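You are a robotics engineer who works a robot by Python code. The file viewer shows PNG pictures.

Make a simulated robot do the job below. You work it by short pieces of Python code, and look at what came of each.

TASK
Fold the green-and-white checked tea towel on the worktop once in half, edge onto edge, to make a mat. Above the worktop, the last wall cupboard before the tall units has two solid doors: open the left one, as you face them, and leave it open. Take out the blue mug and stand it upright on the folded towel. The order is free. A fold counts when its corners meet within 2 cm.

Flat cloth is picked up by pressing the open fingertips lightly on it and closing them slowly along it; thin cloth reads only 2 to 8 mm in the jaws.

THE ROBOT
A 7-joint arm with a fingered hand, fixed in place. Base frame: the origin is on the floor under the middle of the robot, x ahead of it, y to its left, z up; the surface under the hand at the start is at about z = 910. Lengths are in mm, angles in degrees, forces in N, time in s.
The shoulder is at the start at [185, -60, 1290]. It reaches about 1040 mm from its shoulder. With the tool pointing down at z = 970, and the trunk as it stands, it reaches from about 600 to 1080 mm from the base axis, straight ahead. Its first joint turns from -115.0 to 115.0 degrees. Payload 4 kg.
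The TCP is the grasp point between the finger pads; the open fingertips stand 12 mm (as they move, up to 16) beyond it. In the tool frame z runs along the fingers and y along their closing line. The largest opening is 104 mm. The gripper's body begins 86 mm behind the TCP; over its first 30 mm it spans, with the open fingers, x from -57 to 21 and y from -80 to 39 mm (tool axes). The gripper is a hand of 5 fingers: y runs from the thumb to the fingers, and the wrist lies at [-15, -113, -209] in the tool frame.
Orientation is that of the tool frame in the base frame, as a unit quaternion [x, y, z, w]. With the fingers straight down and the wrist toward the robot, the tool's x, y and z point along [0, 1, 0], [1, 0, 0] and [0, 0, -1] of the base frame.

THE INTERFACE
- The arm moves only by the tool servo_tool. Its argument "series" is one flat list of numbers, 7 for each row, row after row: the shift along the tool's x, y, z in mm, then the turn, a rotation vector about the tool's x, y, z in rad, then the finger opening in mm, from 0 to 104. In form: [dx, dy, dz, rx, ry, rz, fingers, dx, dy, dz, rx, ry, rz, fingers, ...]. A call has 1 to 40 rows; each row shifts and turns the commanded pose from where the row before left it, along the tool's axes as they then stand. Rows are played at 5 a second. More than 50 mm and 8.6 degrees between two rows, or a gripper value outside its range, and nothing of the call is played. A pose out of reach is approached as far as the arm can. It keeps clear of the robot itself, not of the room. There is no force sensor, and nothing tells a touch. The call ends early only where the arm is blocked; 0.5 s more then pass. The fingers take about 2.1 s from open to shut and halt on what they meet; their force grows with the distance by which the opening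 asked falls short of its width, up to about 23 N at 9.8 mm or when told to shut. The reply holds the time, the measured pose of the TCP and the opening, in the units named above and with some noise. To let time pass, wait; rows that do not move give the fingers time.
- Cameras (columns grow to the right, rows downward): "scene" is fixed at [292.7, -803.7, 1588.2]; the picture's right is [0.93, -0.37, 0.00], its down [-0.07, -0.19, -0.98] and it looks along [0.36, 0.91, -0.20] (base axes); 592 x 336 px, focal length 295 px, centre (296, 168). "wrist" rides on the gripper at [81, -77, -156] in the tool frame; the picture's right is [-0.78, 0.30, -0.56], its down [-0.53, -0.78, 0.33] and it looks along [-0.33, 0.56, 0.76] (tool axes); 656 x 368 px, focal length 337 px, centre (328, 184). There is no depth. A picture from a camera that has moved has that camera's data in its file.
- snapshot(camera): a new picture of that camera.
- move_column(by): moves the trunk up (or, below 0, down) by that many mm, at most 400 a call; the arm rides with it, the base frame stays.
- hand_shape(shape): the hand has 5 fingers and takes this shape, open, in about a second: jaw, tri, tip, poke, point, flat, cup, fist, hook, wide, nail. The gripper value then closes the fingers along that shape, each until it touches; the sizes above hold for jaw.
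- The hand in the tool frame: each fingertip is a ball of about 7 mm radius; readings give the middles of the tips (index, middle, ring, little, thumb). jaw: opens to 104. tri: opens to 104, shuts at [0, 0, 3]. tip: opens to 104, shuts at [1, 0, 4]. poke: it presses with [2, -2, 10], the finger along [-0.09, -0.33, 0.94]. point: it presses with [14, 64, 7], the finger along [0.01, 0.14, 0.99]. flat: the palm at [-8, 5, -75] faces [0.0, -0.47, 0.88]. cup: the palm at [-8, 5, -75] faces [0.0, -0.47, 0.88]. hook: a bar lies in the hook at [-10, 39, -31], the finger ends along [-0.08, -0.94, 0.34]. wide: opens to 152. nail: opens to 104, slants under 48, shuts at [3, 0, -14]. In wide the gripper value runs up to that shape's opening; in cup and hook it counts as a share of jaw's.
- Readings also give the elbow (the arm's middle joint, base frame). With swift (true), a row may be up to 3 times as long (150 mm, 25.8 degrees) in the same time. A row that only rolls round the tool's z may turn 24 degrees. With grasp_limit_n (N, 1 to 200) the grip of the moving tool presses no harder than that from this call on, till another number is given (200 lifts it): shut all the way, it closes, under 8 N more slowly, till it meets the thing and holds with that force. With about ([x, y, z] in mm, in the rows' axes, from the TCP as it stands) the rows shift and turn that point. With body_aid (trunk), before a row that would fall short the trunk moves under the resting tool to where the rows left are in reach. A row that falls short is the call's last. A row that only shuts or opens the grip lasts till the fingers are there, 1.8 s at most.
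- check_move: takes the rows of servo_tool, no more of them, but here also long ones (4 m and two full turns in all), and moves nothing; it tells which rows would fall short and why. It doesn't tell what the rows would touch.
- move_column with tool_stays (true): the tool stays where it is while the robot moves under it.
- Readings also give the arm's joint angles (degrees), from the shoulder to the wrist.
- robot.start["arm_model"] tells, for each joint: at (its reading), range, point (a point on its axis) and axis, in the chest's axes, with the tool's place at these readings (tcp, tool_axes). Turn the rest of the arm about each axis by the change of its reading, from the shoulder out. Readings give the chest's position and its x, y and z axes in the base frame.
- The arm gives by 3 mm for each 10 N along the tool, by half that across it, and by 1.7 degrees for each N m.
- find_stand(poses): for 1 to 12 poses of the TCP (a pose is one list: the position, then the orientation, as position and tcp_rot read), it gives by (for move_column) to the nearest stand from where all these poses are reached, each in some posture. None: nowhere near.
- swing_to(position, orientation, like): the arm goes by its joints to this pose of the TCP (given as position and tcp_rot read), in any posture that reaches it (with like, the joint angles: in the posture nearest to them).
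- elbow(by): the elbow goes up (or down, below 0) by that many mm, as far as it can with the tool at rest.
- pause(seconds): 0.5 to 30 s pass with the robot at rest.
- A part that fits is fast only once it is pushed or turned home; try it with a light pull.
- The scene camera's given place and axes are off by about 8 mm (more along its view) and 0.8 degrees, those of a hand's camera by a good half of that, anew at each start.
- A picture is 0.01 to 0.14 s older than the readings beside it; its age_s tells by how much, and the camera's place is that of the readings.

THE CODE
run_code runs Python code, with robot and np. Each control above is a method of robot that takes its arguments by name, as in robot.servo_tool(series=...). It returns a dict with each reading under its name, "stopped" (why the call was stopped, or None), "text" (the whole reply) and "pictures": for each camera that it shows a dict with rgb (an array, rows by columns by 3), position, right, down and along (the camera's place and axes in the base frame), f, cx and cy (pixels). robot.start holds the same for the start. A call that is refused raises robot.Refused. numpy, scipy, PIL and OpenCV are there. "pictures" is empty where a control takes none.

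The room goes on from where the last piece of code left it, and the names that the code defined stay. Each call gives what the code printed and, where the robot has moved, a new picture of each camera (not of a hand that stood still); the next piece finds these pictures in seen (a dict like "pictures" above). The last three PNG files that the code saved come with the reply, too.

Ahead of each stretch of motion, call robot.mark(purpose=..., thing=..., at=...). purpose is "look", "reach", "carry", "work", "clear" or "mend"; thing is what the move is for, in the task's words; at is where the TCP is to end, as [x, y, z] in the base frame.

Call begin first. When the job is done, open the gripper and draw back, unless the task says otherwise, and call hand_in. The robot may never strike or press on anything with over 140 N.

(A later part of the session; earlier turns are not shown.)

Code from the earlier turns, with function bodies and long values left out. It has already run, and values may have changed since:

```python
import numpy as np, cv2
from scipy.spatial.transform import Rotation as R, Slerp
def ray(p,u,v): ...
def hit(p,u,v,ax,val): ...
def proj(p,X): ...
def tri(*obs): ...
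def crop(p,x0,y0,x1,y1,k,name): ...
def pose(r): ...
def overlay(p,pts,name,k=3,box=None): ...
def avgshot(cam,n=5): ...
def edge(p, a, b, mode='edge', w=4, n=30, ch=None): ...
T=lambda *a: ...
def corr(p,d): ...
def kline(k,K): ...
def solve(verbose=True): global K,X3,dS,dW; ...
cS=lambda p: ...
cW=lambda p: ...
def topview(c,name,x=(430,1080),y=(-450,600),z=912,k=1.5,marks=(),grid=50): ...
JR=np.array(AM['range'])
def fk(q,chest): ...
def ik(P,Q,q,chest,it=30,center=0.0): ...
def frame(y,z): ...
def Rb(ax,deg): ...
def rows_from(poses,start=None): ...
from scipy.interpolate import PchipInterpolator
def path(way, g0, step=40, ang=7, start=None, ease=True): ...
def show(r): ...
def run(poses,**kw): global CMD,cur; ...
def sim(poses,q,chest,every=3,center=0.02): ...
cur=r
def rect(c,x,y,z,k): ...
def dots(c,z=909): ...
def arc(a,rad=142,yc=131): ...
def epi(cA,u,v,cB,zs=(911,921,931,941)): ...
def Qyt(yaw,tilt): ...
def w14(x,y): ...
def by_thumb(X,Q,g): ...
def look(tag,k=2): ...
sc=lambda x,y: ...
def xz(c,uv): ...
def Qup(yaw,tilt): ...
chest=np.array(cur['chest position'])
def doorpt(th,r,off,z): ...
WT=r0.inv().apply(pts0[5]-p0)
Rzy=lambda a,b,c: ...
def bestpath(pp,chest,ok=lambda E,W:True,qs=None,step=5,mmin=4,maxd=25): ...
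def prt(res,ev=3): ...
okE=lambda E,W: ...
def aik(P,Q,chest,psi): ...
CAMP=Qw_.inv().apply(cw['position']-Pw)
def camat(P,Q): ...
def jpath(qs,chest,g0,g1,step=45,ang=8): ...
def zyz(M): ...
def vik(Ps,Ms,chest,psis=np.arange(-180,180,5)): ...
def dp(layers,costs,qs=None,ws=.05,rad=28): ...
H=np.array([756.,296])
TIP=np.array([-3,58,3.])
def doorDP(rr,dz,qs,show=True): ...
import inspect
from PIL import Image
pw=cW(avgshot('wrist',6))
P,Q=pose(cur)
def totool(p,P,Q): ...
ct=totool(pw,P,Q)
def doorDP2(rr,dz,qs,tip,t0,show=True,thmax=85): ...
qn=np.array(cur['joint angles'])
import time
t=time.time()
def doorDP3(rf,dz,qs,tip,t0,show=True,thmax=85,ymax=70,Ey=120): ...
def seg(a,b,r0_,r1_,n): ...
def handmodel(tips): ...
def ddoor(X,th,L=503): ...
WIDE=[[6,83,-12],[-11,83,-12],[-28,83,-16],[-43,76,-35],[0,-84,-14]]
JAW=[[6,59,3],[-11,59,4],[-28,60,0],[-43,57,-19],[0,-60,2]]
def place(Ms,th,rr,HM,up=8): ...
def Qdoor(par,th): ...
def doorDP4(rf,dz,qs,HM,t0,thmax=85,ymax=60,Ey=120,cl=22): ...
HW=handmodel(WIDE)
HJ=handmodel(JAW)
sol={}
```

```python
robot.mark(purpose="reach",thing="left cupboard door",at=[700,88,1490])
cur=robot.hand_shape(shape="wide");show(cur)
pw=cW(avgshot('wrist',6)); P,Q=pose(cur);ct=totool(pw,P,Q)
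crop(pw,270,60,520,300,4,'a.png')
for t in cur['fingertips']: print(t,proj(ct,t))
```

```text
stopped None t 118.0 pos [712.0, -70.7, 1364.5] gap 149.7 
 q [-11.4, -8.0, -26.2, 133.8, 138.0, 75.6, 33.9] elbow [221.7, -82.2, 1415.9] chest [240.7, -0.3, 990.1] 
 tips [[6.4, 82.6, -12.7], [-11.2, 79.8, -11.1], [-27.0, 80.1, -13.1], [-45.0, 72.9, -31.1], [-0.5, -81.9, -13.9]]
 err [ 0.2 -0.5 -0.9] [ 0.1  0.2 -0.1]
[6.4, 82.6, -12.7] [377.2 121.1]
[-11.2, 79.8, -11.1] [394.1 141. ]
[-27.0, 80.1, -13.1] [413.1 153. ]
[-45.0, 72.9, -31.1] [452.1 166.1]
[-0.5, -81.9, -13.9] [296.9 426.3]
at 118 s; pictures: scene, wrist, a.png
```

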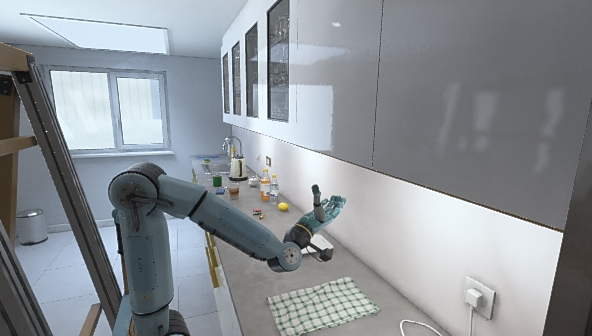

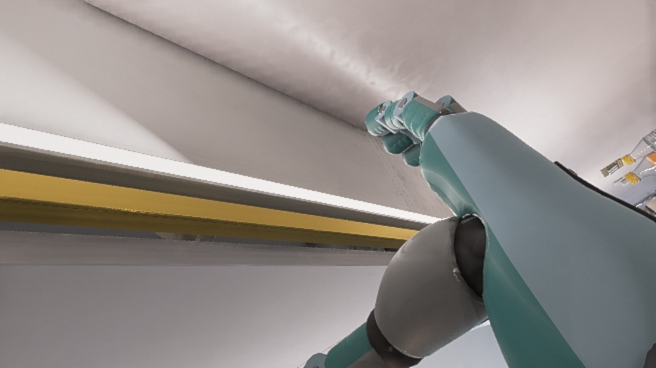

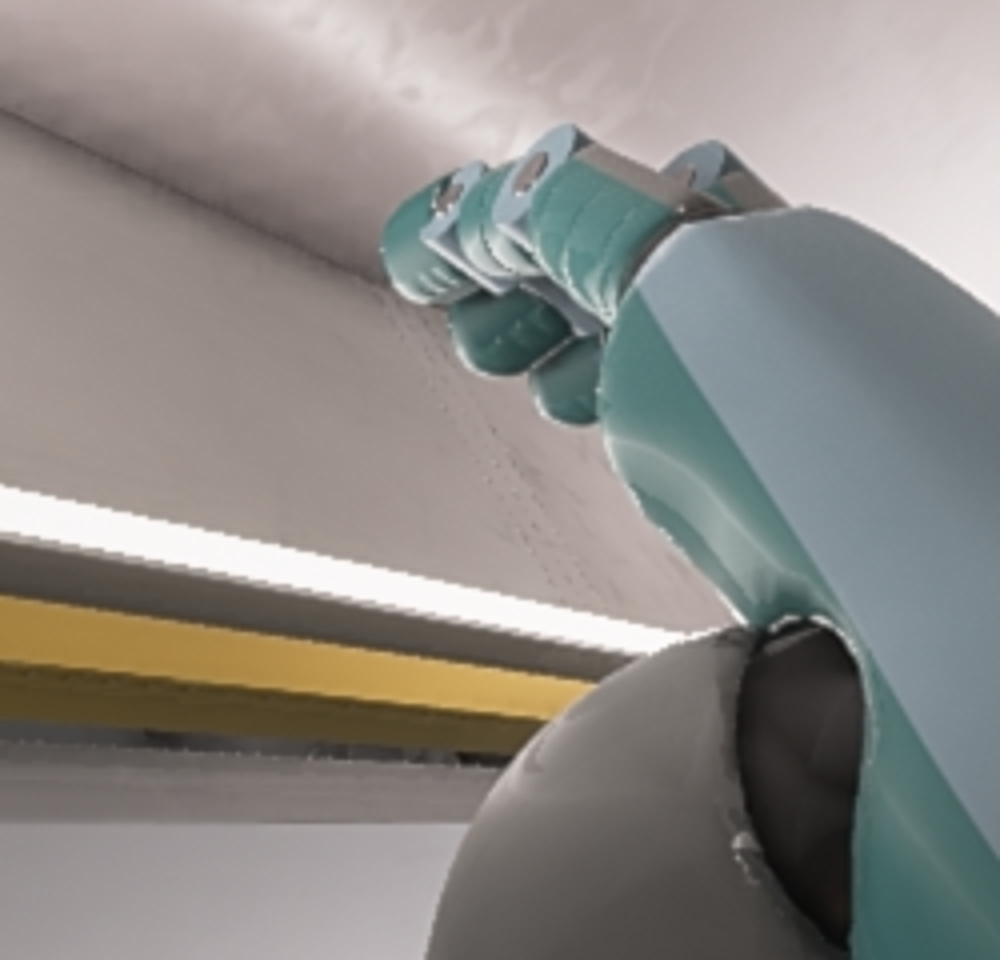

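```python
for nm,uv,x in [('DIP',(382,108.8),14),('PIP',(402.3,102.5),15)]: print(nm,hit(ct,*uv,0,x).round(1))
WIDE=np.array(cur['fingertips']);HW=handmodel(WIDE)
def allsph(HM): return np.r_[np.concatenate(HM[0]),HM[1]]
def dcup(X):  # distance to rail/carcass, as boxes
    b=lambda x0,z0:np.sqrt(np.maximum(0,x0-X[...,0])**2+np.maximum(0,z0-X[...,2])**2)
    lip=np.sqrt(np.maximum(0,774.5-X[...,0])**2+np.maximum(0,np.maximum(1435.5-X[...,2],X[...,2]-1438.7))**2)
    return np.minimum(lip,b(791,1435.5))
def clear(P,Q,th=0,HM=None):
    S=allsph(HM or HW);X=P+Q.apply(S[:,:3]);return round((ddoor(X,th)-S[:,3]).min(),1),round((dcup(X)-S[:,3]).min(),1)
TIPW=WIDE[:2].mean(0)
for yaw,tilt in ((0,30),(-4,30),(-8,30),(-8,26)):
    Q0=Qdoor([yaw,tilt,0],0)[0];P0=np.array([769.8,86,1443.7])-Q0.apply(TIPW)
    print(yaw,tilt,(P0+Q0.apply(WIDE[:4])).round(1).tolist(),clear(P0,Q0))
    L=sorted([s_ for ps in range(-180,180,2) for s_ in aik(P0,Q0,chest,ps) if s_[1]>0 and abs(s_[0][0]+15)<25 and s_[0][5]<0],key=lambda s_:-s_[1])
    print('   ',[(s_[0].round().tolist(),round(s_[1])) for s_ in L[:2]])
    Pp=P0+np.array([-22,0,-26]);L=sorted([s_ for ps in range(-180,180,2) for s_ in aik(Pp,Q0,chest,ps) if s_[1]>0 and abs(s_[0][0]+15)<25 and s_[0][5]<0],key=lambda s_:-s_[1])
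    print('   pre',[(s_[0].round().tolist(),round(s_[1])) for s_ in L[:2]])
```

```text
DIP [ 14.   76.7 -27.2]
PIP [ 15.   65.6 -47.6]
0 30 [[770.6, 77.2, 1442.3], [769.0, 94.8, 1445.1], [768.2, 110.6, 1443.2], [753.0, 128.6, 1431.2]] (np.float64(-1.9), np.float64(-1.7))
    [([-34.0, -15.0, -2.0, 117.0, 41.0, -47.0, 135.0], 3), ([-27.0, -15.0, 3.0, 117.0, 41.0, -46.0, 137.0], 3)]
   pre [([-36.0, -17.0, -2.0, 123.0, 41.0, -51.0, 136.0], 1), ([-30.0, -17.0, 2.0, 123.0, 41.0, -50.0, 138.0], 1)]
-4 30 [[770.0, 77.2, 1442.3], [769.6, 94.8, 1445.1], [770.0, 110.6, 1443.2], [756.0, 129.7, 1431.2]] (np.float64(-1.5), np.float64(-1.2))
    [([-36.0, -13.0, -2.0, 116.0, 46.0, -52.0, 129.0], 5), ([-29.0, -13.0, 4.0, 116.0, 46.0, -51.0, 131.0], 5)]
   pre [([-39.0, -15.0, -2.0, 121.0, 46.0, -56.0, 131.0], 3), ([-32.0, -15.0, 3.0, 121.0, 46.0, -55.0, 132.0], 3)]
-8 30 [[769.4, 77.2, 1442.3], [770.2, 94.8, 1445.1], [771.7, 110.6, 1443.2], [759.1, 130.5, 1431.2]] (np.float64(-1.0), np.float64(-1.7))
    [([-32.0, -11.0, 3.0, 114.0, 51.0, -56.0, 126.0], 7), ([-24.0, -12.0, 10.0, 114.0, 51.0, -54.0, 127.0], 6)]
   pre [([-35.0, -13.0, 3.0, 120.0, 51.0, -60.0, 127.0], 5), ([-28.0, -13.0, 8.0, 120.0, 51.0, -58.0, 129.0], 5)]
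-8 26 [[769.5, 77.2, 1442.4], [770.1, 94.8, 1445.0], [771.7, 110.6, 1443.1], [760.0, 130.4, 1430.1]] (np.float64(-1.0), np.float64(-1.8))
    [([-37.0, -10.0, -1.0, 116.0, 45.0, -60.0, 130.0], 8), ([-28.0, -11.0, 6.0, 116.0, 45.0, -59.0, 131.0], 7)]
   pre [([-40.0, -12.0, -2.0, 122.0, 45.0, -65.0, 131.0], 6), ([-32.0, -12.0, 5.0, 122.0, 45.0, -63.0, 132.0], 6)]
at 118 s; pictures: none, as the robot has not moved
```

```python
Q0=Qdoor([-6,24,0],0)[0];MID=WIDE[1]
Pin=np.array([769.8,105,1443.7])-Q0.apply(MID);din=np.array([.728,0,.685])
Ppre=Pin-38*din+[0,0,-4]
L=sorted([s_ for ps in np.arange(-180,180,1.) for s_ in aik(Ppre,Q0,chest,ps) if s_[1]>0 and abs(s_[0][0]+25)<25 and s_[0][5]<0],key=lambda s_:-s_[1])
for s_ in L[:6]: print(s_[0].round(1),round(s_[1],1),s_[2].round())
qpre=L[1][0];qn=np.array(cur['joint angles'])
print(Pin,Ppre,clear(Ppre,Q0))
for t in np.linspace(0,1,11):
    q=qn*(1-t)+qpre*t;P,Q,pts,_=fk(q,chest);print(round(t,1),P.round(),(P+Q.apply(MID)).round(),(P+Q.apply(WIDE[4])).round(),clear(P,Q))
```

```text
[-40.3 -12.   -1.5 123.7  41.9 -66.7 134.4] 6.0 [ 203.  -93. 1413.]
[-36.2 -12.    1.9 123.7  42.  -66.1 135.2] 6.0 [ 200.  -88. 1413.]
[-44.2 -12.   -4.9 123.7  41.8 -67.3 133.7] 6.0 [ 207.  -97. 1413.]
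[-32.2 -12.1   5.2 123.7  42.1 -65.5 135.9] 5.9 [ 196.  -84. 1413.]
[-48.2 -12.1  -8.2 123.7  41.7 -67.9 132.9] 5.9 [ 211. -102. 1413.]
[-28.3 -12.2   8.5 123.7  42.1 -64.9 136.7] 5.8 [ 193.  -79. 1413.]
[ 700.6  101.  1486.3] [ 673.   101.  1456.3] (np.float64(28.4), np.float64(32.0))
0.0 [ 712.  -70. 1365.] [ 765.  -26. 1321.] [ 642. -110. 1387.] (np.float64(111.9), np.float64(107.6))
0.1 [ 741.  -14. 1315.] [ 774.   31. 1256.] [ 686.  -58. 1358.] (np.float64(100.5), np.float64(109.1))
0.2 [ 755.   28. 1263.] [ 771.   68. 1194.] [ 714.  -13. 1322.] (np.float64(122.0), np.float64(119.7))
0.3 [ 761.   51. 1218.] [ 764.   81. 1143.] [ 731.   18. 1289.] (np.float64(151.9), np.float64(144.2))
0.4 [ 764.   56. 1191.] [ 761.   76. 1112.] [ 739.   36. 1267.] (np.float64(172.5), np.float64(162.7))
0.5 [ 768.   51. 1186.] [ 765.   61. 1105.] [ 743.   44. 1265.] (np.float64(174.8), np.float64(164.3))
0.6 [ 772.   45. 1207.] [ 776.   47. 1126.] [ 741.   49. 1285.] (np.float64(155.3), np.float64(145.5))
0.7 [ 771.   44. 1253.] [ 787.   41. 1173.] [ 729.   57. 1324.] (np.float64(117.2), np.float64(111.5))
0.8 [ 757.   55. 1316.] [ 791.   49. 1242.] [ 702.   71. 1376.] (np.float64(76.5), np.float64(84.9))
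0.9 [ 726.   75. 1388.] [ 779.   72. 1326.] [ 656.   91. 1430.] (np.float64(82.9), np.float64(102.6))
1.0 [ 673.  101. 1457.] [ 742.  105. 1414.] [ 593.  110. 1477.] (np.float64(27.9), np.float64(31.9))
at 118 s; pictures: none, as the robot has not moved
```

```python
from scipy.optimize import least_squares
SW=allsph(HW)
def optjoint(qa,qb,n=8,dist=None,wP=.35,clr=45,ch=None):
    ch=chest if ch is None else ch
    def res(x):
        qs=np.r_[[qa],x.reshape(-1,7),[qb]];r=[np.diff(qs,axis=0).ravel()];F=[fk(q,ch) for q in qs]
        r.append(wP*np.diff(np.array([f[0] for f in F]),axis=0).ravel())
        r.append([3*max(0,clr-dist(f[0],f[1])) for f in F[1:-1]])
        r.append(5*np.maximum(0,6-np.minimum(qs-JR[:,0],JR[:,1]-qs)).ravel())
        return np.concatenate(r)
    x0=np.linspace(qa,qb,n+1)[1:-1].ravel();o=least_squares(res,x0,max_nfev=40)
    return np.r_[[qa],o.x.reshape(-1,7),[qb]]
def dA(P,Q):
    X=P+Q.apply(SW[:,:3]);return min((ddoor(X,0)-SW[:,3]).min(),(dcup(X)-SW[:,3]).min())
qs=optjoint(qn,qpre,8,dA,clr=50)
for q in qs:
    P,Q,pts,_=fk(q,chest);print(q.round(),P.round(),(P+Q.apply(MID)).round(),(P+Q.apply(WIDE[4])).round(),clear(P,Q))
pp,qq=jpath(list(qs[1:]),chest,152,152);print(len(pp),pp[-1][0],Ppre,np.degrees((pp[-1][1]*Q0.inv()).magnitude()))
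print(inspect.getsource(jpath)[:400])
```

```text
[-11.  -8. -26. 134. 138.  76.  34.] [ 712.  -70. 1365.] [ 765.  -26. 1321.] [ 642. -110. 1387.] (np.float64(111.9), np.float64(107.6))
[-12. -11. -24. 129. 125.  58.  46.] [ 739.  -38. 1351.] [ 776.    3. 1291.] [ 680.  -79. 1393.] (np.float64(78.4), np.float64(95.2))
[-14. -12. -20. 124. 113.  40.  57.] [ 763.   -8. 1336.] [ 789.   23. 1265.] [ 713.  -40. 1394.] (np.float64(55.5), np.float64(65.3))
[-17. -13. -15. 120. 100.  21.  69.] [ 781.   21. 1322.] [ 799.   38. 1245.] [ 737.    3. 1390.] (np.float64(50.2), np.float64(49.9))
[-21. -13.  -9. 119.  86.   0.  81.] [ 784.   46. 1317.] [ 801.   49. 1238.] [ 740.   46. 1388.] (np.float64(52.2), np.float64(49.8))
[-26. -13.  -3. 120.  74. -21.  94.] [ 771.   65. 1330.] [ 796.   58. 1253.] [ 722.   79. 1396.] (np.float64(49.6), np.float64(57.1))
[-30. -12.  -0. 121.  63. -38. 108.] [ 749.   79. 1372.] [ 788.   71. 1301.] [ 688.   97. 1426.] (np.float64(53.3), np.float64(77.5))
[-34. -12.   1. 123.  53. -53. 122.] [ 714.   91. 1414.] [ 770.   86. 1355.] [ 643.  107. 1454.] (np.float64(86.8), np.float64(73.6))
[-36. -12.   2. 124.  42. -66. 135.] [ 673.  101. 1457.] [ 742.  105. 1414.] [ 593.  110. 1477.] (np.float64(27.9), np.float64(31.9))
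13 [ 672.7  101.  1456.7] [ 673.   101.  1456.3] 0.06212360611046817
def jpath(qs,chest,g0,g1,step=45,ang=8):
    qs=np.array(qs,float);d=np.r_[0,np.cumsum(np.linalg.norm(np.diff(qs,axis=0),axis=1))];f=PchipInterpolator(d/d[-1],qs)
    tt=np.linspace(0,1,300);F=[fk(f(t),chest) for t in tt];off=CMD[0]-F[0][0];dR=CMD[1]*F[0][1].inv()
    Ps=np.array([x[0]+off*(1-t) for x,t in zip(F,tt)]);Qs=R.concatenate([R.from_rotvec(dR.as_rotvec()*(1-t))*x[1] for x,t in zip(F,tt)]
at 118 s; pictures: none, as the robot has not moved
```

```python
pp,qq=jpath(list(qs),chest,152,152)
print(len(pp),[clear(P,Q)[0] for P,Q,g in pp])
s4=doorDP4(lambda th:200,0,qpre,HW,24,ymax=55)
KT=[0,8,15,30,45,60,75,85]
KP=np.array([[-6,24,0],[-10,21,0],[-13,18,0],[-9,13,-6],[7,8,-11],[25,3,-16],[43,0,-19],[54,0,-20]],float)
fpar=PchipInterpolator(KT,KP)
def doorpose(th,up=9,rr=200):
    Q=Qdoor(fpar(th),th);P,sl,fi=place(Q.as_matrix(),th,rr,HW,up=up);return P[0],Q[0],sl[0],fi[0]
sw=[doorpose(th) for th in range(10,86,5)]
for th,(P,Q,sl,fi) in zip(range(10,86,5),sw):
    B=HW[1];print(th,P.round(),round(sl,2),fi,'body',round((ddoor(P+Q.apply(B[:,:3]),th)-B[:,3]).min()),'cup',clear(P,Q,th)[1],(P+Q.apply(WIDE[:4]))[:,2].round())
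test=pp+[(Pin,Q0,152)]+[(P,Q,152) for P,Q,_,_ in sw]
print(len(test));r=robot.check_move(series=rows_from(test));print(r['text'])
```

```text
16 [np.float64(103.4), np.float64(87.0), np.float64(72.5), np.float64(59.2), np.float64(52.1), np.float64(49.3), np.float64(52.9), np.float64(52.0), np.float64(51.8), np.float64(47.0), np.float64(49.9), np.float64(65.7), np.float64(88.3), np.float64(66.9), np.float64(40.4), np.float64(27.9)]
r 200 200 dz 0 reaches 85 cost 883
   th 0 [-15.  21.   0.] [ -8.  -6.  28. 114.  47. -71. 129.] m 12 E [ 231.  -42. 1416.] W [ 529.  174. 1329.] cl 50 f 1
   th 15 [ 0. 19. 10.] [-10.  -6.  33. 113.  54. -81. 130.] m 12 E [ 228.  -40. 1416.] W [ 504.  205. 1335.] cl 36 f 3
   th 30 [10. 20. 10.] [ -6.  -7.  42. 113.  60. -88. 123.] m 11 E [ 215.  -36. 1415.] W [ 469.  234. 1340.] cl 35 f 3
   th 45 [ 10.  10. -10.] [-12.  -6.  42. 119.  51. -97. 103.] m 12 E [ 218.  -38. 1415.] W [ 435.  248. 1297.] cl 41 f 2
   th 60 [ 30.   0. -10.] [  -5.   -6.   52.  124.   42. -103.  107.] m 12 E [ 216.  -31. 1414.] W [ 418.  248. 1260.] cl 32 f 2
   th 75 [ 40.   0. -20.] [  -5.   -5.   60.  122.   45. -101.   91.] m 13 E [ 219.  -27. 1414.] W [ 379.  281. 1265.] cl 42 f 2
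   th 85 [ 55.   0. -20.] [  -4.   -4.   64.  121.   44. -101.   91.] m 14 E [ 225.  -25. 1415.] W [ 363.  293. 1265.] cl 35 f 2
10 [ 680.  118. 1496.] 0.66 0 body 34 cup 18.0 [1455. 1458. 1456. 1441.]
15 [ 664.  128. 1493.] 0.71 0 body 35 cup 30.1 [1455. 1458. 1456. 1441.]
20 [ 648.  137. 1491.] 0.7 0 body 37 cup 44.3 [1456. 1458. 1455. 1440.]
25 [ 633.  147. 1489.] 0.63 0 body 40 cup 59.2 [1457. 1458. 1455. 1438.]
30 [ 618.  157. 1488.] 0.55 0 body 43 cup 74.3 [1457. 1458. 1454. 1437.]
35 [ 602.  167. 1486.] 0.6 1 body 43 cup 90.0 [1458. 1458. 1453. 1435.]
40 [ 586.  176. 1483.] 0.7 1 body 43 cup 106.2 [1458. 1457. 1452. 1433.]
45 [ 570.  186. 1480.] 0.2 1 body 42 cup 121.7 [1458. 1456. 1451. 1432.]
50 [ 556.  196. 1478.] 0.41 2 body 41 cup 135.0 [1458. 1456. 1450. 1430.]
55 [ 543.  207. 1475.] 0.57 2 body 39 cup 147.4 [1458. 1455. 1449. 1428.]
60 [ 531.  219. 1473.] 0.06 2 body 39 cup 158.7 [1458. 1455. 1448. 1426.]
65 [ 521.  231. 1470.] 0.17 2 body 40 cup 168.7 [1458. 1454. 1448. 1425.]
70 [ 511.  244. 1469.] 0.26 2 body 41 cup 177.5 [1458. 1454. 1447. 1424.]
75 [ 503.  257. 1468.] 0.32 2 body 41 cup 185.2 [1458. 1454. 1447. 1424.]
80 [ 496.  272. 1468.] 0.37 2 body 42 cup 191.8 [1458. 1453. 1446. 1423.]
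85 [ 491.  287. 1468.] 0.4 2 body 36 cup 197.1 [1458. 1453. 1446. 1423.]
33
every row is in reach
fingertips at the last pose, as now bent (base frame): [[555.0, 236.0, 1456.0], [563.0, 251.0, 1452.0], [569.0, 264.0, 1445.0], [569.0, 276.0, 1421.0], [418.0, 326.0, 1454.0]]
at 118 s; pictures: scene, wrist
```

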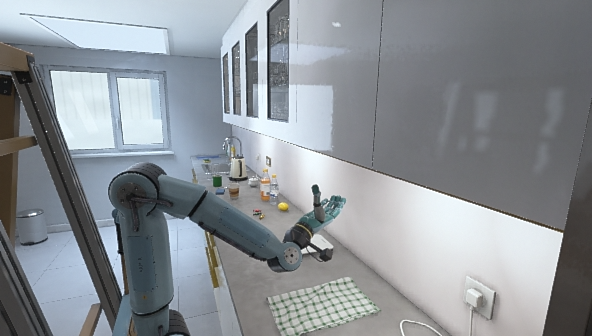

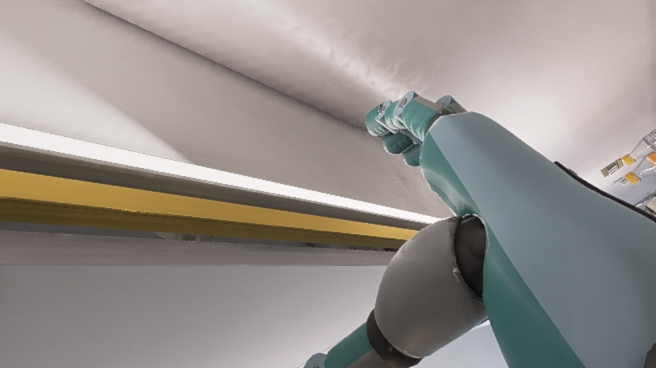

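```python
robot.mark(purpose="reach",thing="left cupboard door",at=[float(x) for x in Pin.round()])
pp[-1]=(Ppre,Q0,152)
run(pp)
pw=cW(avgshot('wrist',6)); P,Q=pose(cur)
import cv2
def overlay(p,lines,box,k,name,pts=()):
    x0,y0,x1,y1=box;im=np.array(Image.fromarray(p['rgb'][y0:y1,x0:x1]).resize(((x1-x0)*k,(y1-y0)*k),Image.BICUBIC))
    for a,b,c in lines:
        for t in np.linspace(0,1,25):
            X=np.array(a)*(1-t)+np.array(b)*t
            if (X-p['position'])@p['along']<10: continue
            u=(proj(p,X)-[x0,y0]+.5)*k;cv2.circle(im,(int(u[0]),int(u[1])),2,c,-1)
    for X in pts:
        u=(proj(p,X)-[x0,y0]+.5)*k;cv2.circle(im,(int(u[0]),int(u[1])),3,(255,0,255),-1)
    Image.fromarray(im).save(name)
DL=[((746,-150,1448.8),(746,290,1448.8),(255,0,0)),((765,-150,1448.8),(765,290,1448.8),(0,255,0)),((774.5,-150,1438.7),(774.5,290,1438.7),(0,0,255)),((774.5,-150,1435.5),(774.5,290,1435.5),(0,255,255))]
overlay(pw,DL,(200,40,520,280),4,'a.png',P+Q.apply(cur['fingertips'][:3]))
```

```text
stopped None t 121.8 pos [672.2, 100.3, 1455.0] gap 151.9 
 q [-31.4, -12.3, 5.9, 124.0, 41.7, -65.4, 136.5] elbow [194.6, -82.1, 1412.3] chest [240.7, -0.0, 990.1] 
 tips [[5.9, 81.5, -14.1], [-10.9, 82.4, -13.6], [-27.8, 83.0, -17.2], [-45.7, 76.9, -35.7], [0.0, -82.6, -15.2]]
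 err [-0.8 -0.7 -1.3] [-0.  -0.2  0.2]
at 122 s; pictures: scene, wrist, a.png
```

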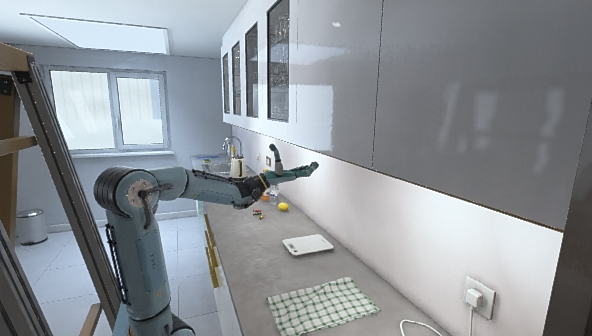

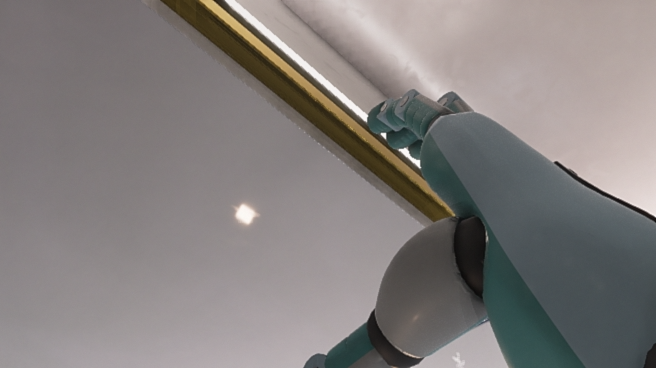

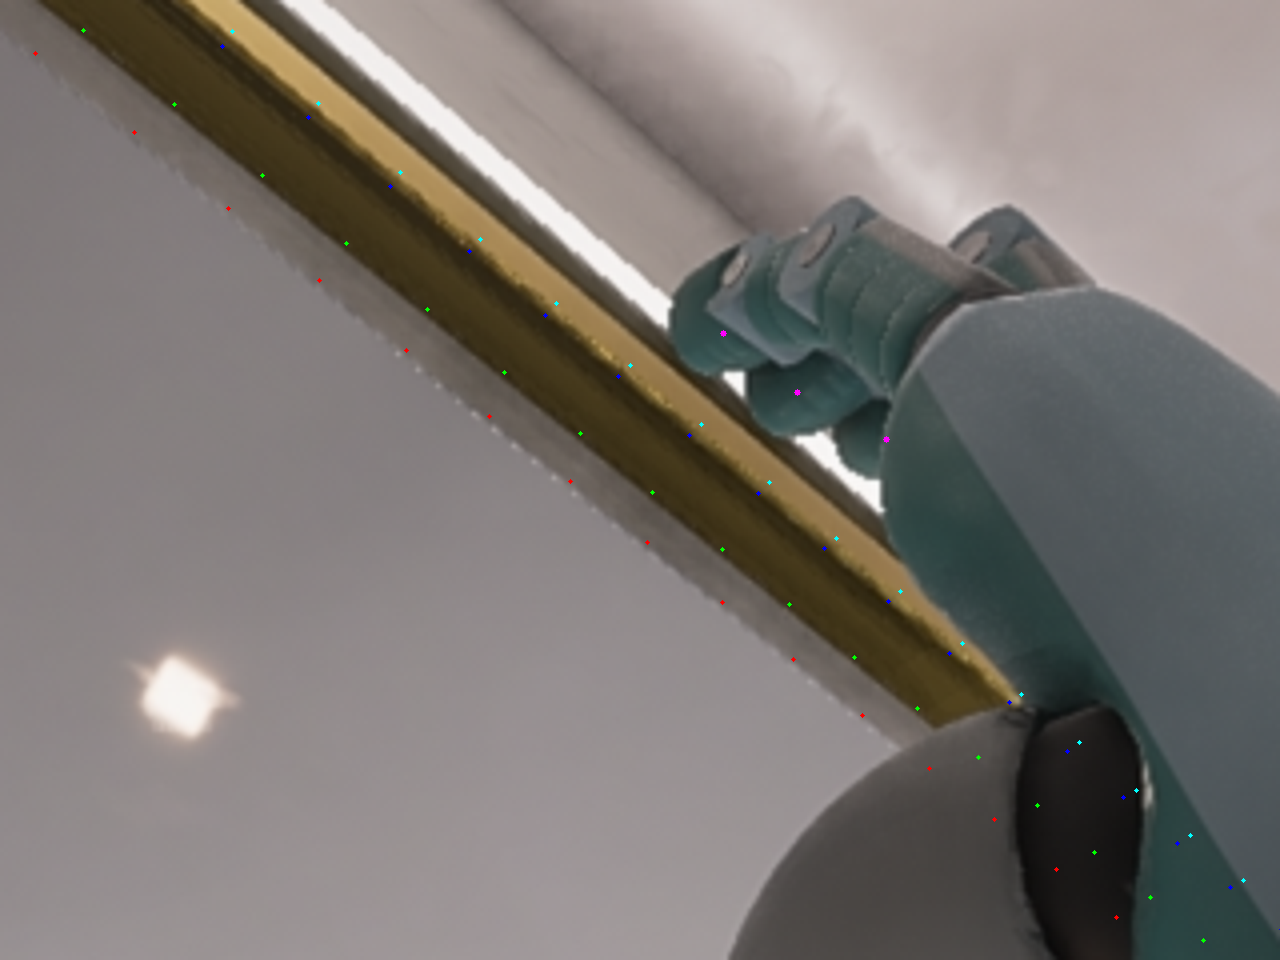

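```python
from scipy.ndimage import map_coordinates
def profile(p,ys,angs):
    C=p['position'];out=[]
    for y in ys:
        X=np.array([[C[0]+200*np.cos(np.radians(a)),y,C[2]+200*np.sin(np.radians(a))] for a in angs]);uv=np.array([proj(p,x) for x in X])
        out.append(np.stack([map_coordinates(p['rgb'][...,c].astype(float),[uv[:,1],uv[:,0]],order=1) for c in range(3)],-1))
    return np.mean(out,0)
C=pw['position'];print(C)
for nm,X in (('front',(746,1448.8)),('back',(765,1448.8)),('liptop',(774.5,1438.7)),('lipbot',(774.5,1435.5))): print(nm,np.degrees(np.arctan2(X[1]-C[2],X[0]-C[0])).round(2),np.hypot(X[1]-C[2],X[0]-C[0]).round())
angs=np.arange(24,48,.25);pr=profile(pw,np.arange(20,60,2.),angs)
for a,v in zip(angs[::1],pr[::1]): print(a,v.round().astype(int).tolist(),end=' | ')
crop(pw,240,40,400,160,8,'a.png')
```

```text
[ 536.5   31.3 1350.5]
front 25.14 231.0
back 23.28 249.0
liptop 20.34 254.0
lipbot 19.66 253.0
24.0 [102, 94, 87] | 24.25 [107, 99, 92] | 24.5 [109, 101, 94] | 24.75 [111, 102, 95] | 25.0 [113, 104, 98] | 25.25 [118, 111, 108] | 25.5 [131, 124, 124] | 25.75 [130, 124, 124] | 26.0 [131, 125, 125] | 26.25 [131, 125, 125] | 26.5 [131, 125, 125] | 26.75 [131, 125, 125] | 27.0 [131, 125, 126] | 27.25 [132, 126, 126] | 27.5 [132, 126, 126] | 27.75 [132, 126, 126] | 28.0 [132, 126, 127] | 28.25 [132, 126, 127] | 28.5 [132, 126, 126] | 28.75 [132, 126, 127] | 29.0 [133, 126, 127] | 29.25 [133, 127, 127] | 29.5 [133, 127, 127] | 29.75 [133, 127, 127] | 30.0 [133, 127, 127] | 30.25 [133, 127, 127] | 30.5 [133, 127, 128] | 30.75 [133, 127, 127] | 31.0 [133, 127, 128] | 31.25 [133, 127, 128] | 31.5 [133, 127, 128] | 31.75 [133, 127, 128] | 32.0 [133, 127, 128] | 32.25 [134, 128, 128] | 32.5 [133, 128, 128] | 32.75 [134, 128, 128] | 33.0 [134, 128, 128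] | 33.25 [134, 128, 128] | 33.5 [134, 128, 128] | 33.75 [134, 128, 129] | 34.0 [134, 128, 129] | 34.25 [134, 128, 129] | 34.5 [134, 128, 129] | 34.75 [135, 129, 129] | 35.0 [135, 129, 129] | 35.25 [135, 129, 129] | 35.5 [135, 129, 130] | 35.75 [136, 129, 130] | 36.0 [136, 129, 130] | 36.25 [136, 130, 130] | 36.5 [136, 130, 130] | 36.75 [136, 130, 130] | 37.0 [136, 130, 130] | 37.25 [136, 130, 131] | 37.5 [137, 130, 131] | 37.75 [137, 131, 131] | 38.0 [137, 131, 131] | 38.25 [137, 131, 131] | 38.5 [138, 131, 132] | 38.75 [138, 131, 132] | 39.0 [138, 132, 132] | 39.25 [139, 132, 132] | 39.5 [139, 132, 133] | 39.75 [140, 132, 133] | 40.0 [140, 133, 133] | 40.25 [141, 134, 134] | 40.5 [143, 135, 135] | 40.75 [147, 137, 136] | 41.0 [153, 143, 141] | 41.25 [162, 152, 150] | 41.5 [167, 158, 157] | 41.75 [168, 160, 159] | 42.0 [168, 160, 159] | 42.25 [169, 162, 160] | 42.5 [170, 163, 161] | 42.75 [168, 161, 160] | 43.0 [167, 160, 159] | 43.25 [166, 158, 157] | 43.5 [161, 153, 151] | 43.75 [153, 144, 142] | 44.0 [147, 139, 137] | 44.25 [144, 136, 136] | 44.5 [143, 136, 136] | 44.75 [142, 135, 135] | 45.0 [141, 135, 135] | 45.25 [141, 135, 135] | 45.5 [141, 134, 135] | 45.75 [142, 135, 136] | 46.0 [141, 135, 136] | 46.25 [142, 135, 136] | 46.5 [142, 135, 136] | 46.75 [142, 135, 136] | 47.0 [142, 135, 136] | 47.25 [142, 136, 136] | 47.5 [142, 136, 136] | 47.75 [142, 136, 136] |
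at 122 s; pictures: a.png
```

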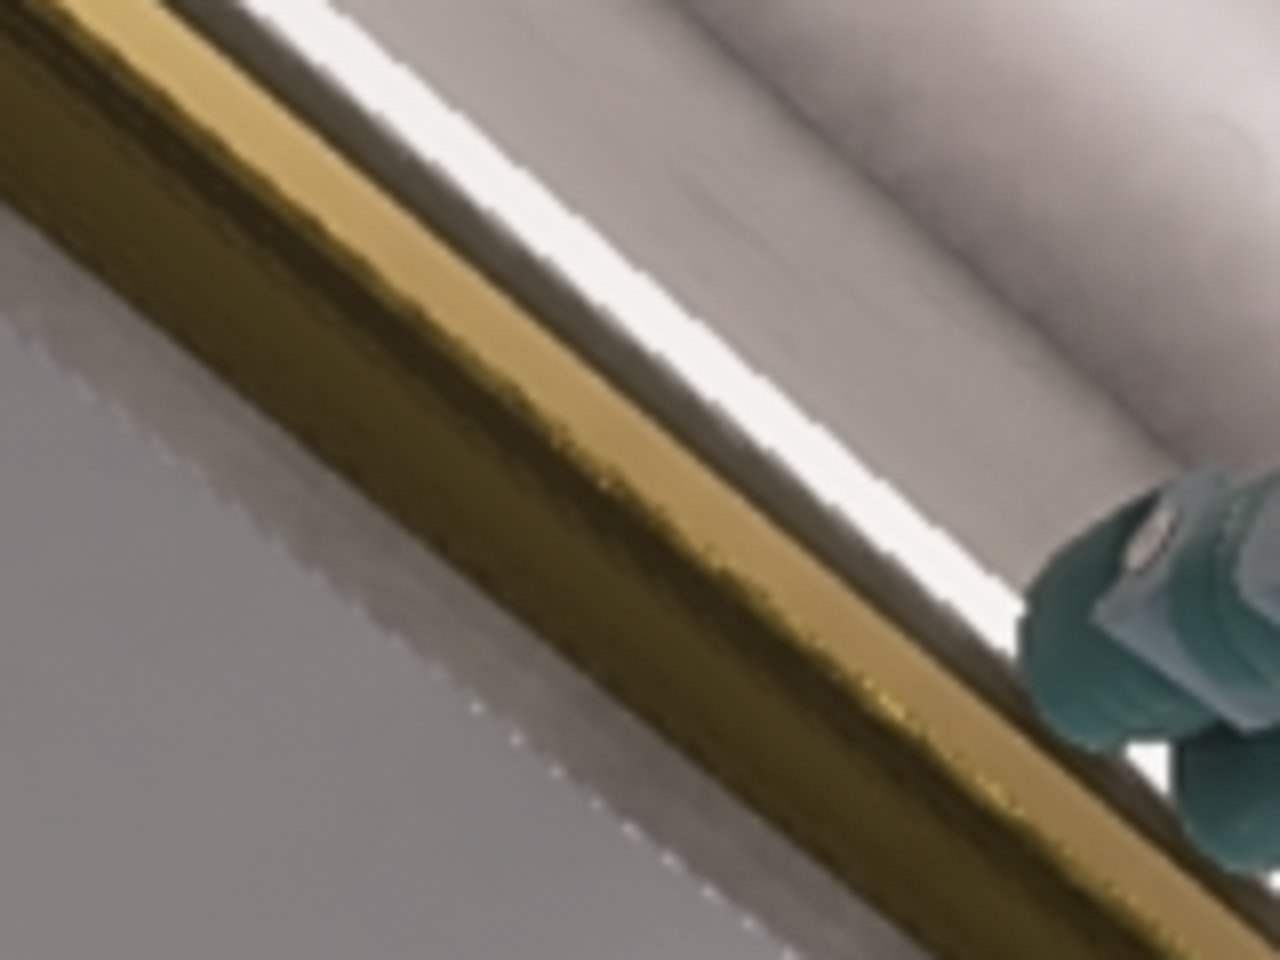

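```python
angs=np.arange(17,26,.2);pr=profile(pw,np.arange(20,60,2.),angs)
for a,v in zip(angs,pr): print(round(a,1),v.round().astype(int).tolist(),end=' | ')
print()
tp=np.mean([robot.snapshot(camera='wrist').get('fingertips',cur['fingertips']) for _ in range(5)],0);print(tp)
```

```text
17.0 [242, 239, 238] | 17.2 [243, 240, 239] | 17.4 [234, 229, 227] | 17.6 [160, 153, 147] | 17.8 [98, 90, 80] | 18.0 [82, 74, 61] | 18.2 [78, 70, 55] | 18.4 [72, 60, 41] | 18.6 [118, 98, 66] | 18.8 [176, 148, 103] | 19.0 [176, 145, 94] | 19.2 [174, 142, 91] | 19.4 [173, 141, 89] | 19.6 [174, 142, 89] | 19.8 [157, 129, 77] | 20.0 [109, 87, 44] | 20.2 [81, 65, 34] | 20.4 [54, 43, 21] | 20.6 [48, 39, 21] | 20.8 [48, 39, 21] | 21.0 [55, 45, 25] | 21.2 [61, 50, 26] | 21.4 [67, 55, 29] | 21.6 [69, 57, 29] | 21.8 [68, 56, 28] | 22.0 [67, 55, 27] | 22.2 [65, 54, 27] | 22.4 [63, 51, 26] | 22.6 [61, 49, 24] | 22.8 [60, 49, 25] | 23.0 [59, 48, 25] | 23.2 [58, 47, 26] | 23.4 [60, 50, 34] | 23.6 [90, 81, 70] | 23.8 [101, 93, 85] | 24.0 [102, 94, 87] | 24.2 [106, 98, 91] | 24.4 [109, 101, 94] | 24.6 [110, 101, 94] | 24.8 [111, 102, 96] | 25.0 [113, 104, 98] | 25.2 [116, 109, 105] | 25.4 [127, 120, 119] | 25.6 [131, 125, 124] | 25.8 [130, 124, 124] | 
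[[  5.9  81.5 -14.1]
 [-10.9  82.4 -13.6]
 [-27.8  83.  -17.2]
 [-45.7  76.9 -35.7]
 [  0.  -82.6 -15.2]]
at 122 s; pictures: none, as the robot has not moved
```

```python
WIDE=np.array(tp);HW=handmodel(WIDE);MID=WIDE[1];SW=allsph(HW)
Q1=Qdoor([-3,24,4],0)[0];bias=np.array([.8,.7,1.3])
Tin=np.array([769.4,105,1445.0])+2.0*din
def bytip(T,Q): return (np.array(T,float)-Q.apply(MID)+bias,Q,152)
way=[bytip(Tin-20*din,Q1),bytip(Tin-11*din,Q1),bytip(Tin-5*din,Q1),bytip(Tin-1.5*din,Q1),bytip(Tin,Q1)]
print(robot.check_move(series=rows_from(way))['text'])
run(way);P,Q=pose(cur);print((P+Q.apply(cur['fingertips'])).round(1))
pw=cW(avgshot('wrist',4));overlay(pw,DL,(280,60,480,220),6,'a.png',P+Q.apply(cur['fingertips'][:3]))
```

```text
every row is in reach
fingertips at the last pose, as now bent (base frame): [[769.0, 89.0, 1446.0], [771.0, 106.0, 1447.0], [771.0, 122.0, 1445.0], [759.0, 143.0, 1432.0], [618.0, 103.0, 1513.0]]
stopped None t 123.2 pos [700.9, 97.2, 1492.2] gap 152.0 
 q [-30.7, -10.2, 4.2, 116.3, 42.6, -60.1, 137.1] elbow [207.3, -76.4, 1412.1] chest [240.7, -0.0, 990.1] 
 tips [[6.3, 82.9, -14.2], [-10.5, 83.6, -14.2], [-27.8, 83.0, -17.2], [-45.7, 76.9, -35.7], [0.0, -82.6, -15.2]]
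 err [-0.2 -0.4 -0.7] [-0.1  0.   0.1]
[[ 770.3   88.3 1445.1]
 [ 772.3  105.  1445.9]
 [ 771.9  122.5 1444.5]
 [ 760.3  142.2 1431.2]
 [ 619.4  102.5 1512. ]]
at 123 s; pictures: scene, wrist, a.png
```

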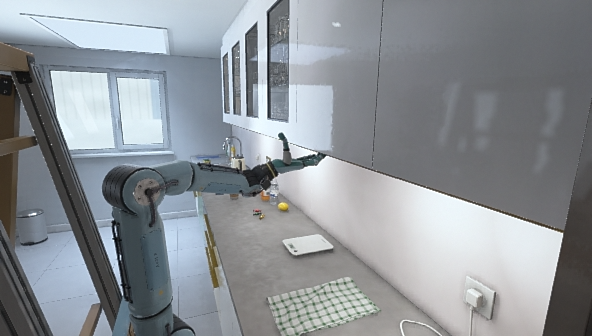

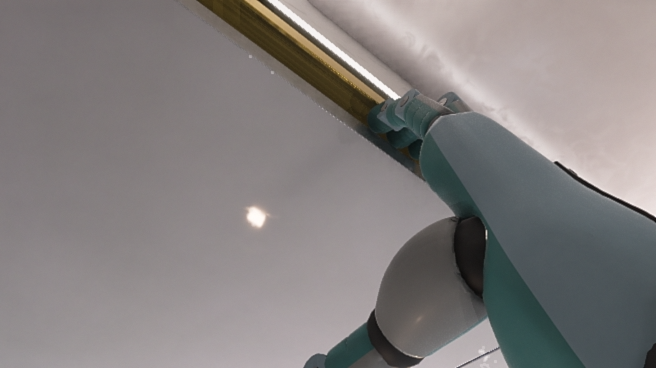

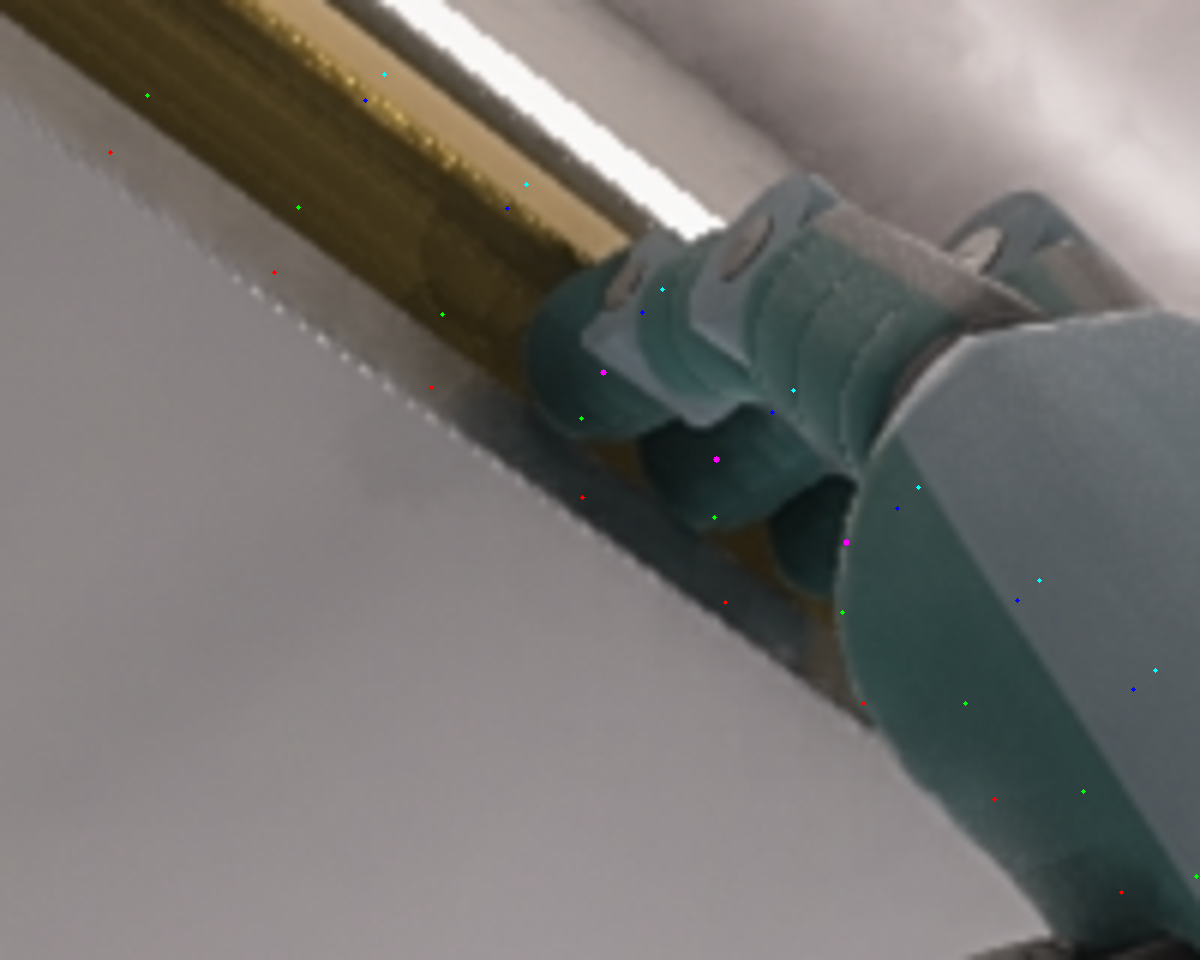

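```python
KT=[0,8,15,30,45,60,75,85]
KP=np.array([[-3,24,4],[-5,19,2],[-6,16,0],[-3,12,-4],[9,7,-10],[26,2,-16],[43,0,-19],[54,0,-20]],float)
fpar=PchipInterpolator(KT,KP);fup=PchipInterpolator([0,2,5,9,14,85],[-2,2,6,9.5,11,11]);fr=PchipInterpolator([0,14,85],[199.5,200,200])
def dpose(th):
    P,Q,sl,fi=doorpose(th,float(fup(th)),float(fr(th)));return (P+bias,Q,152)
ths=[1,2.5,4.5,7,10,12.5,14]
way=[dpose(t) for t in ths]
for t,(P,Q,g) in zip(ths,way): print(t,(P-bias+Q.apply(MID)).round(1),clear(P-bias,Q,t))
rest=[dpose(t) for t in range(20,86,5)]
print(robot.check_move(series=rows_from(way+rest))['text'])
robot.mark(purpose="work",thing="left cupboard door",at=[float(x) for x in rest[-1][0].round()])
run(way);P,Q=pose(cur);print((P+Q.apply(cur['fingertips'])).round(1))
def DLt(th): return [(doorpt(th,10,-9.5,1448.8),doorpt(th,501,-9.5,1448.8),(255,0,0)),(doorpt(th,10,9.5,1448.8),doorpt(th,501,9.5,1448.8),(0,255,0))]
pw=cW(avgshot('wrist',4));overlay(pw,DLt(14)+DL[2:],(0,0,656,368),2,'a.png',P+Q.apply(cur['fingertips'][:3]))
psn=cS(avgshot('scene',4));overlay(psn,DLt(14),(200,0,460,240),4,'b.png')
```

```text
1 [ 774.   104.4 1449. ] (np.float64(-0.0), np.float64(-1.5))
2.5 [ 772.   103.8 1451.6] (np.float64(-0.0), np.float64(1.2))
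4.5 [ 767.5  103.1 1454.2] (np.float64(-0.0), np.float64(5.4))
7 [ 761.6  102.3 1456.9] (np.float64(-0.0), np.float64(10.4))
10 [ 752.3  102.1 1458.7] (np.float64(-0.0), np.float64(17.2))
12.5 [ 745.5  102.  1459.6] (np.float64(0.0), np.float64(22.0))
14 [ 740.5  102.3 1459.8] (np.float64(-0.0), np.float64(25.9))
every row is in reach
fingertips at the last pose, as now bent (base frame): [[556.0, 238.0, 1461.0], [566.0, 252.0, 1455.0], [572.0, 264.0, 1447.0], [572.0, 278.0, 1423.0], [417.0, 328.0, 1458.0]]
stopped None t 125.2 pos [666.3, 118.9, 1498.5] gap 151.4 
 q [-32.0, -5.2, 9.8, 114.3, 46.8, -80.5, 122.9] elbow [237.2, -53.5, 1415.4] chest [240.6, -0.0, 990.1] 
 tips [[6.7, 74.5, -10.1], [-11.7, 83.5, -13.3], [-26.5, 84.0, -17.7], [-46.2, 77.1, -36.7], [0.0, -82.6, -15.2]]
 err [-0.5  0.5  1.2] [0.  0.2 0.1]
[[ 728.5   89.3 1467.6]
 [ 742.   104.  1462. ]
 [ 746.3  118.2 1457.7]
 [ 741.8  140.9 1441.5]
 [ 587.8  147.4 1507.5]]
at 126 s; pictures: scene, wrist, a.png, b.png
```

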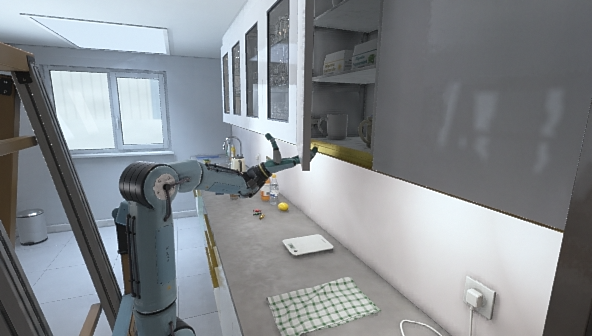

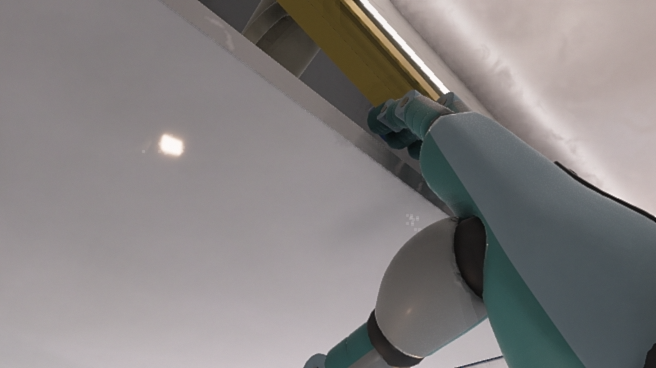

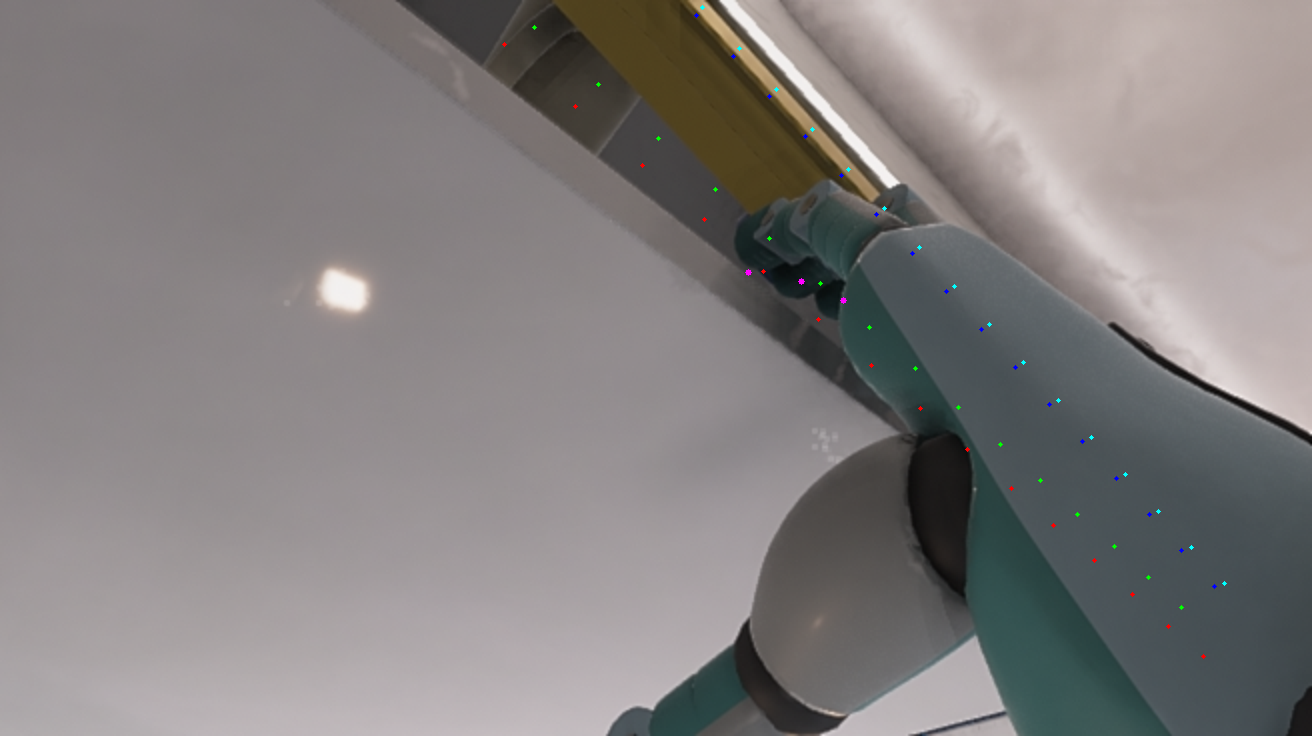

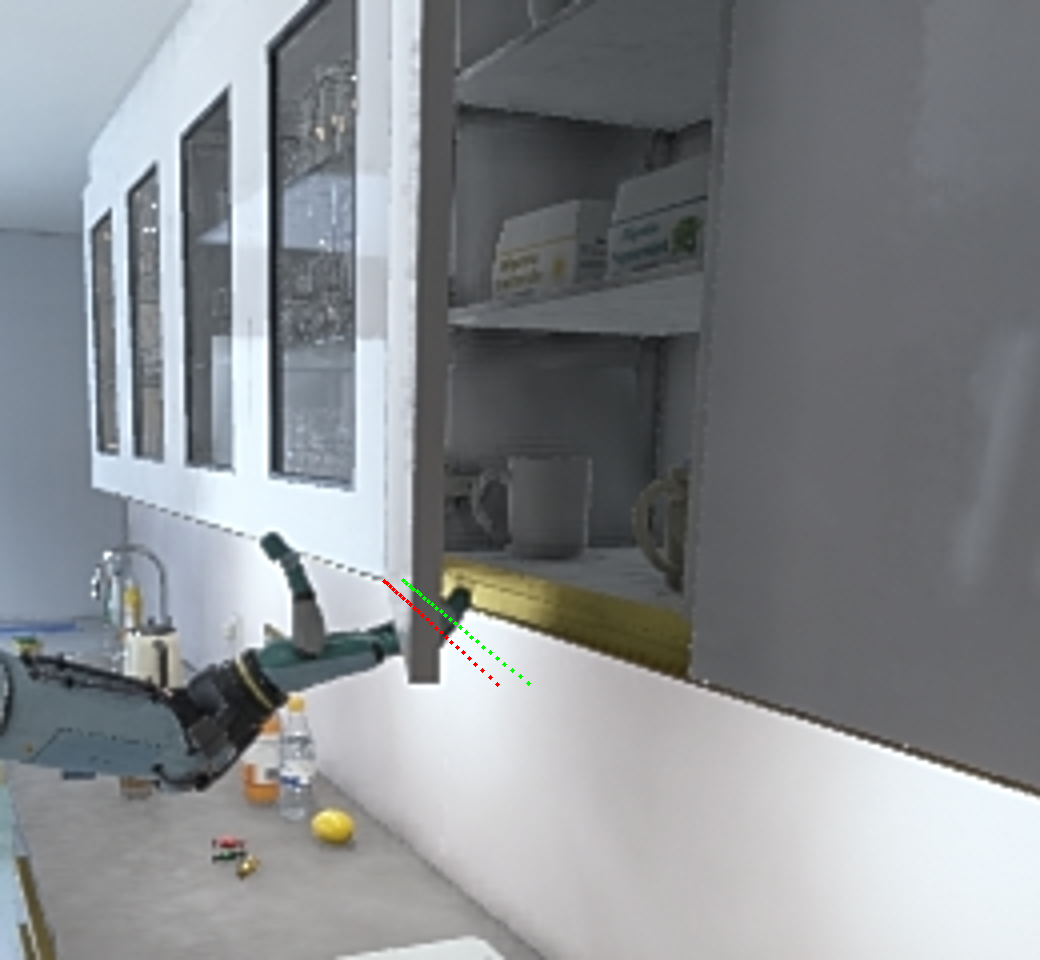

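```python
def doorfit(p,uo,vo):
    ts=np.arange(0,110,.25);e=[np.linalg.norm(proj(p,doorpt(t,501,-9.5,1449.5))-[uo,vo]) for t in ts];i=int(np.argmin(e));return ts[i],round(e[i],2)
print(doorfit(psn,302.1,170.0), hit(psn,302.1,170,2,1449.5),hit(psn,309.4,170,2,1449.5))
r=robot.snapshot(camera='scene');p2=cS(r['pictures']['scene']);print(r.get('clock'))
overlay(p2,DLt(21.5),(260,60,400,200),6,'b.png')
pw=cW(avgshot('wrist',4));overlay(pw,DLt(21.5)+DL[2:],(0,0,656,368),2,'a.png')
```

```text
(np.float64(20.0), np.float64(0.37)) [ 577.5 -167.8 1449.5] [ 594.1 -173.4 1449.5]
None
at 126 s; pictures: b.png, a.png
```

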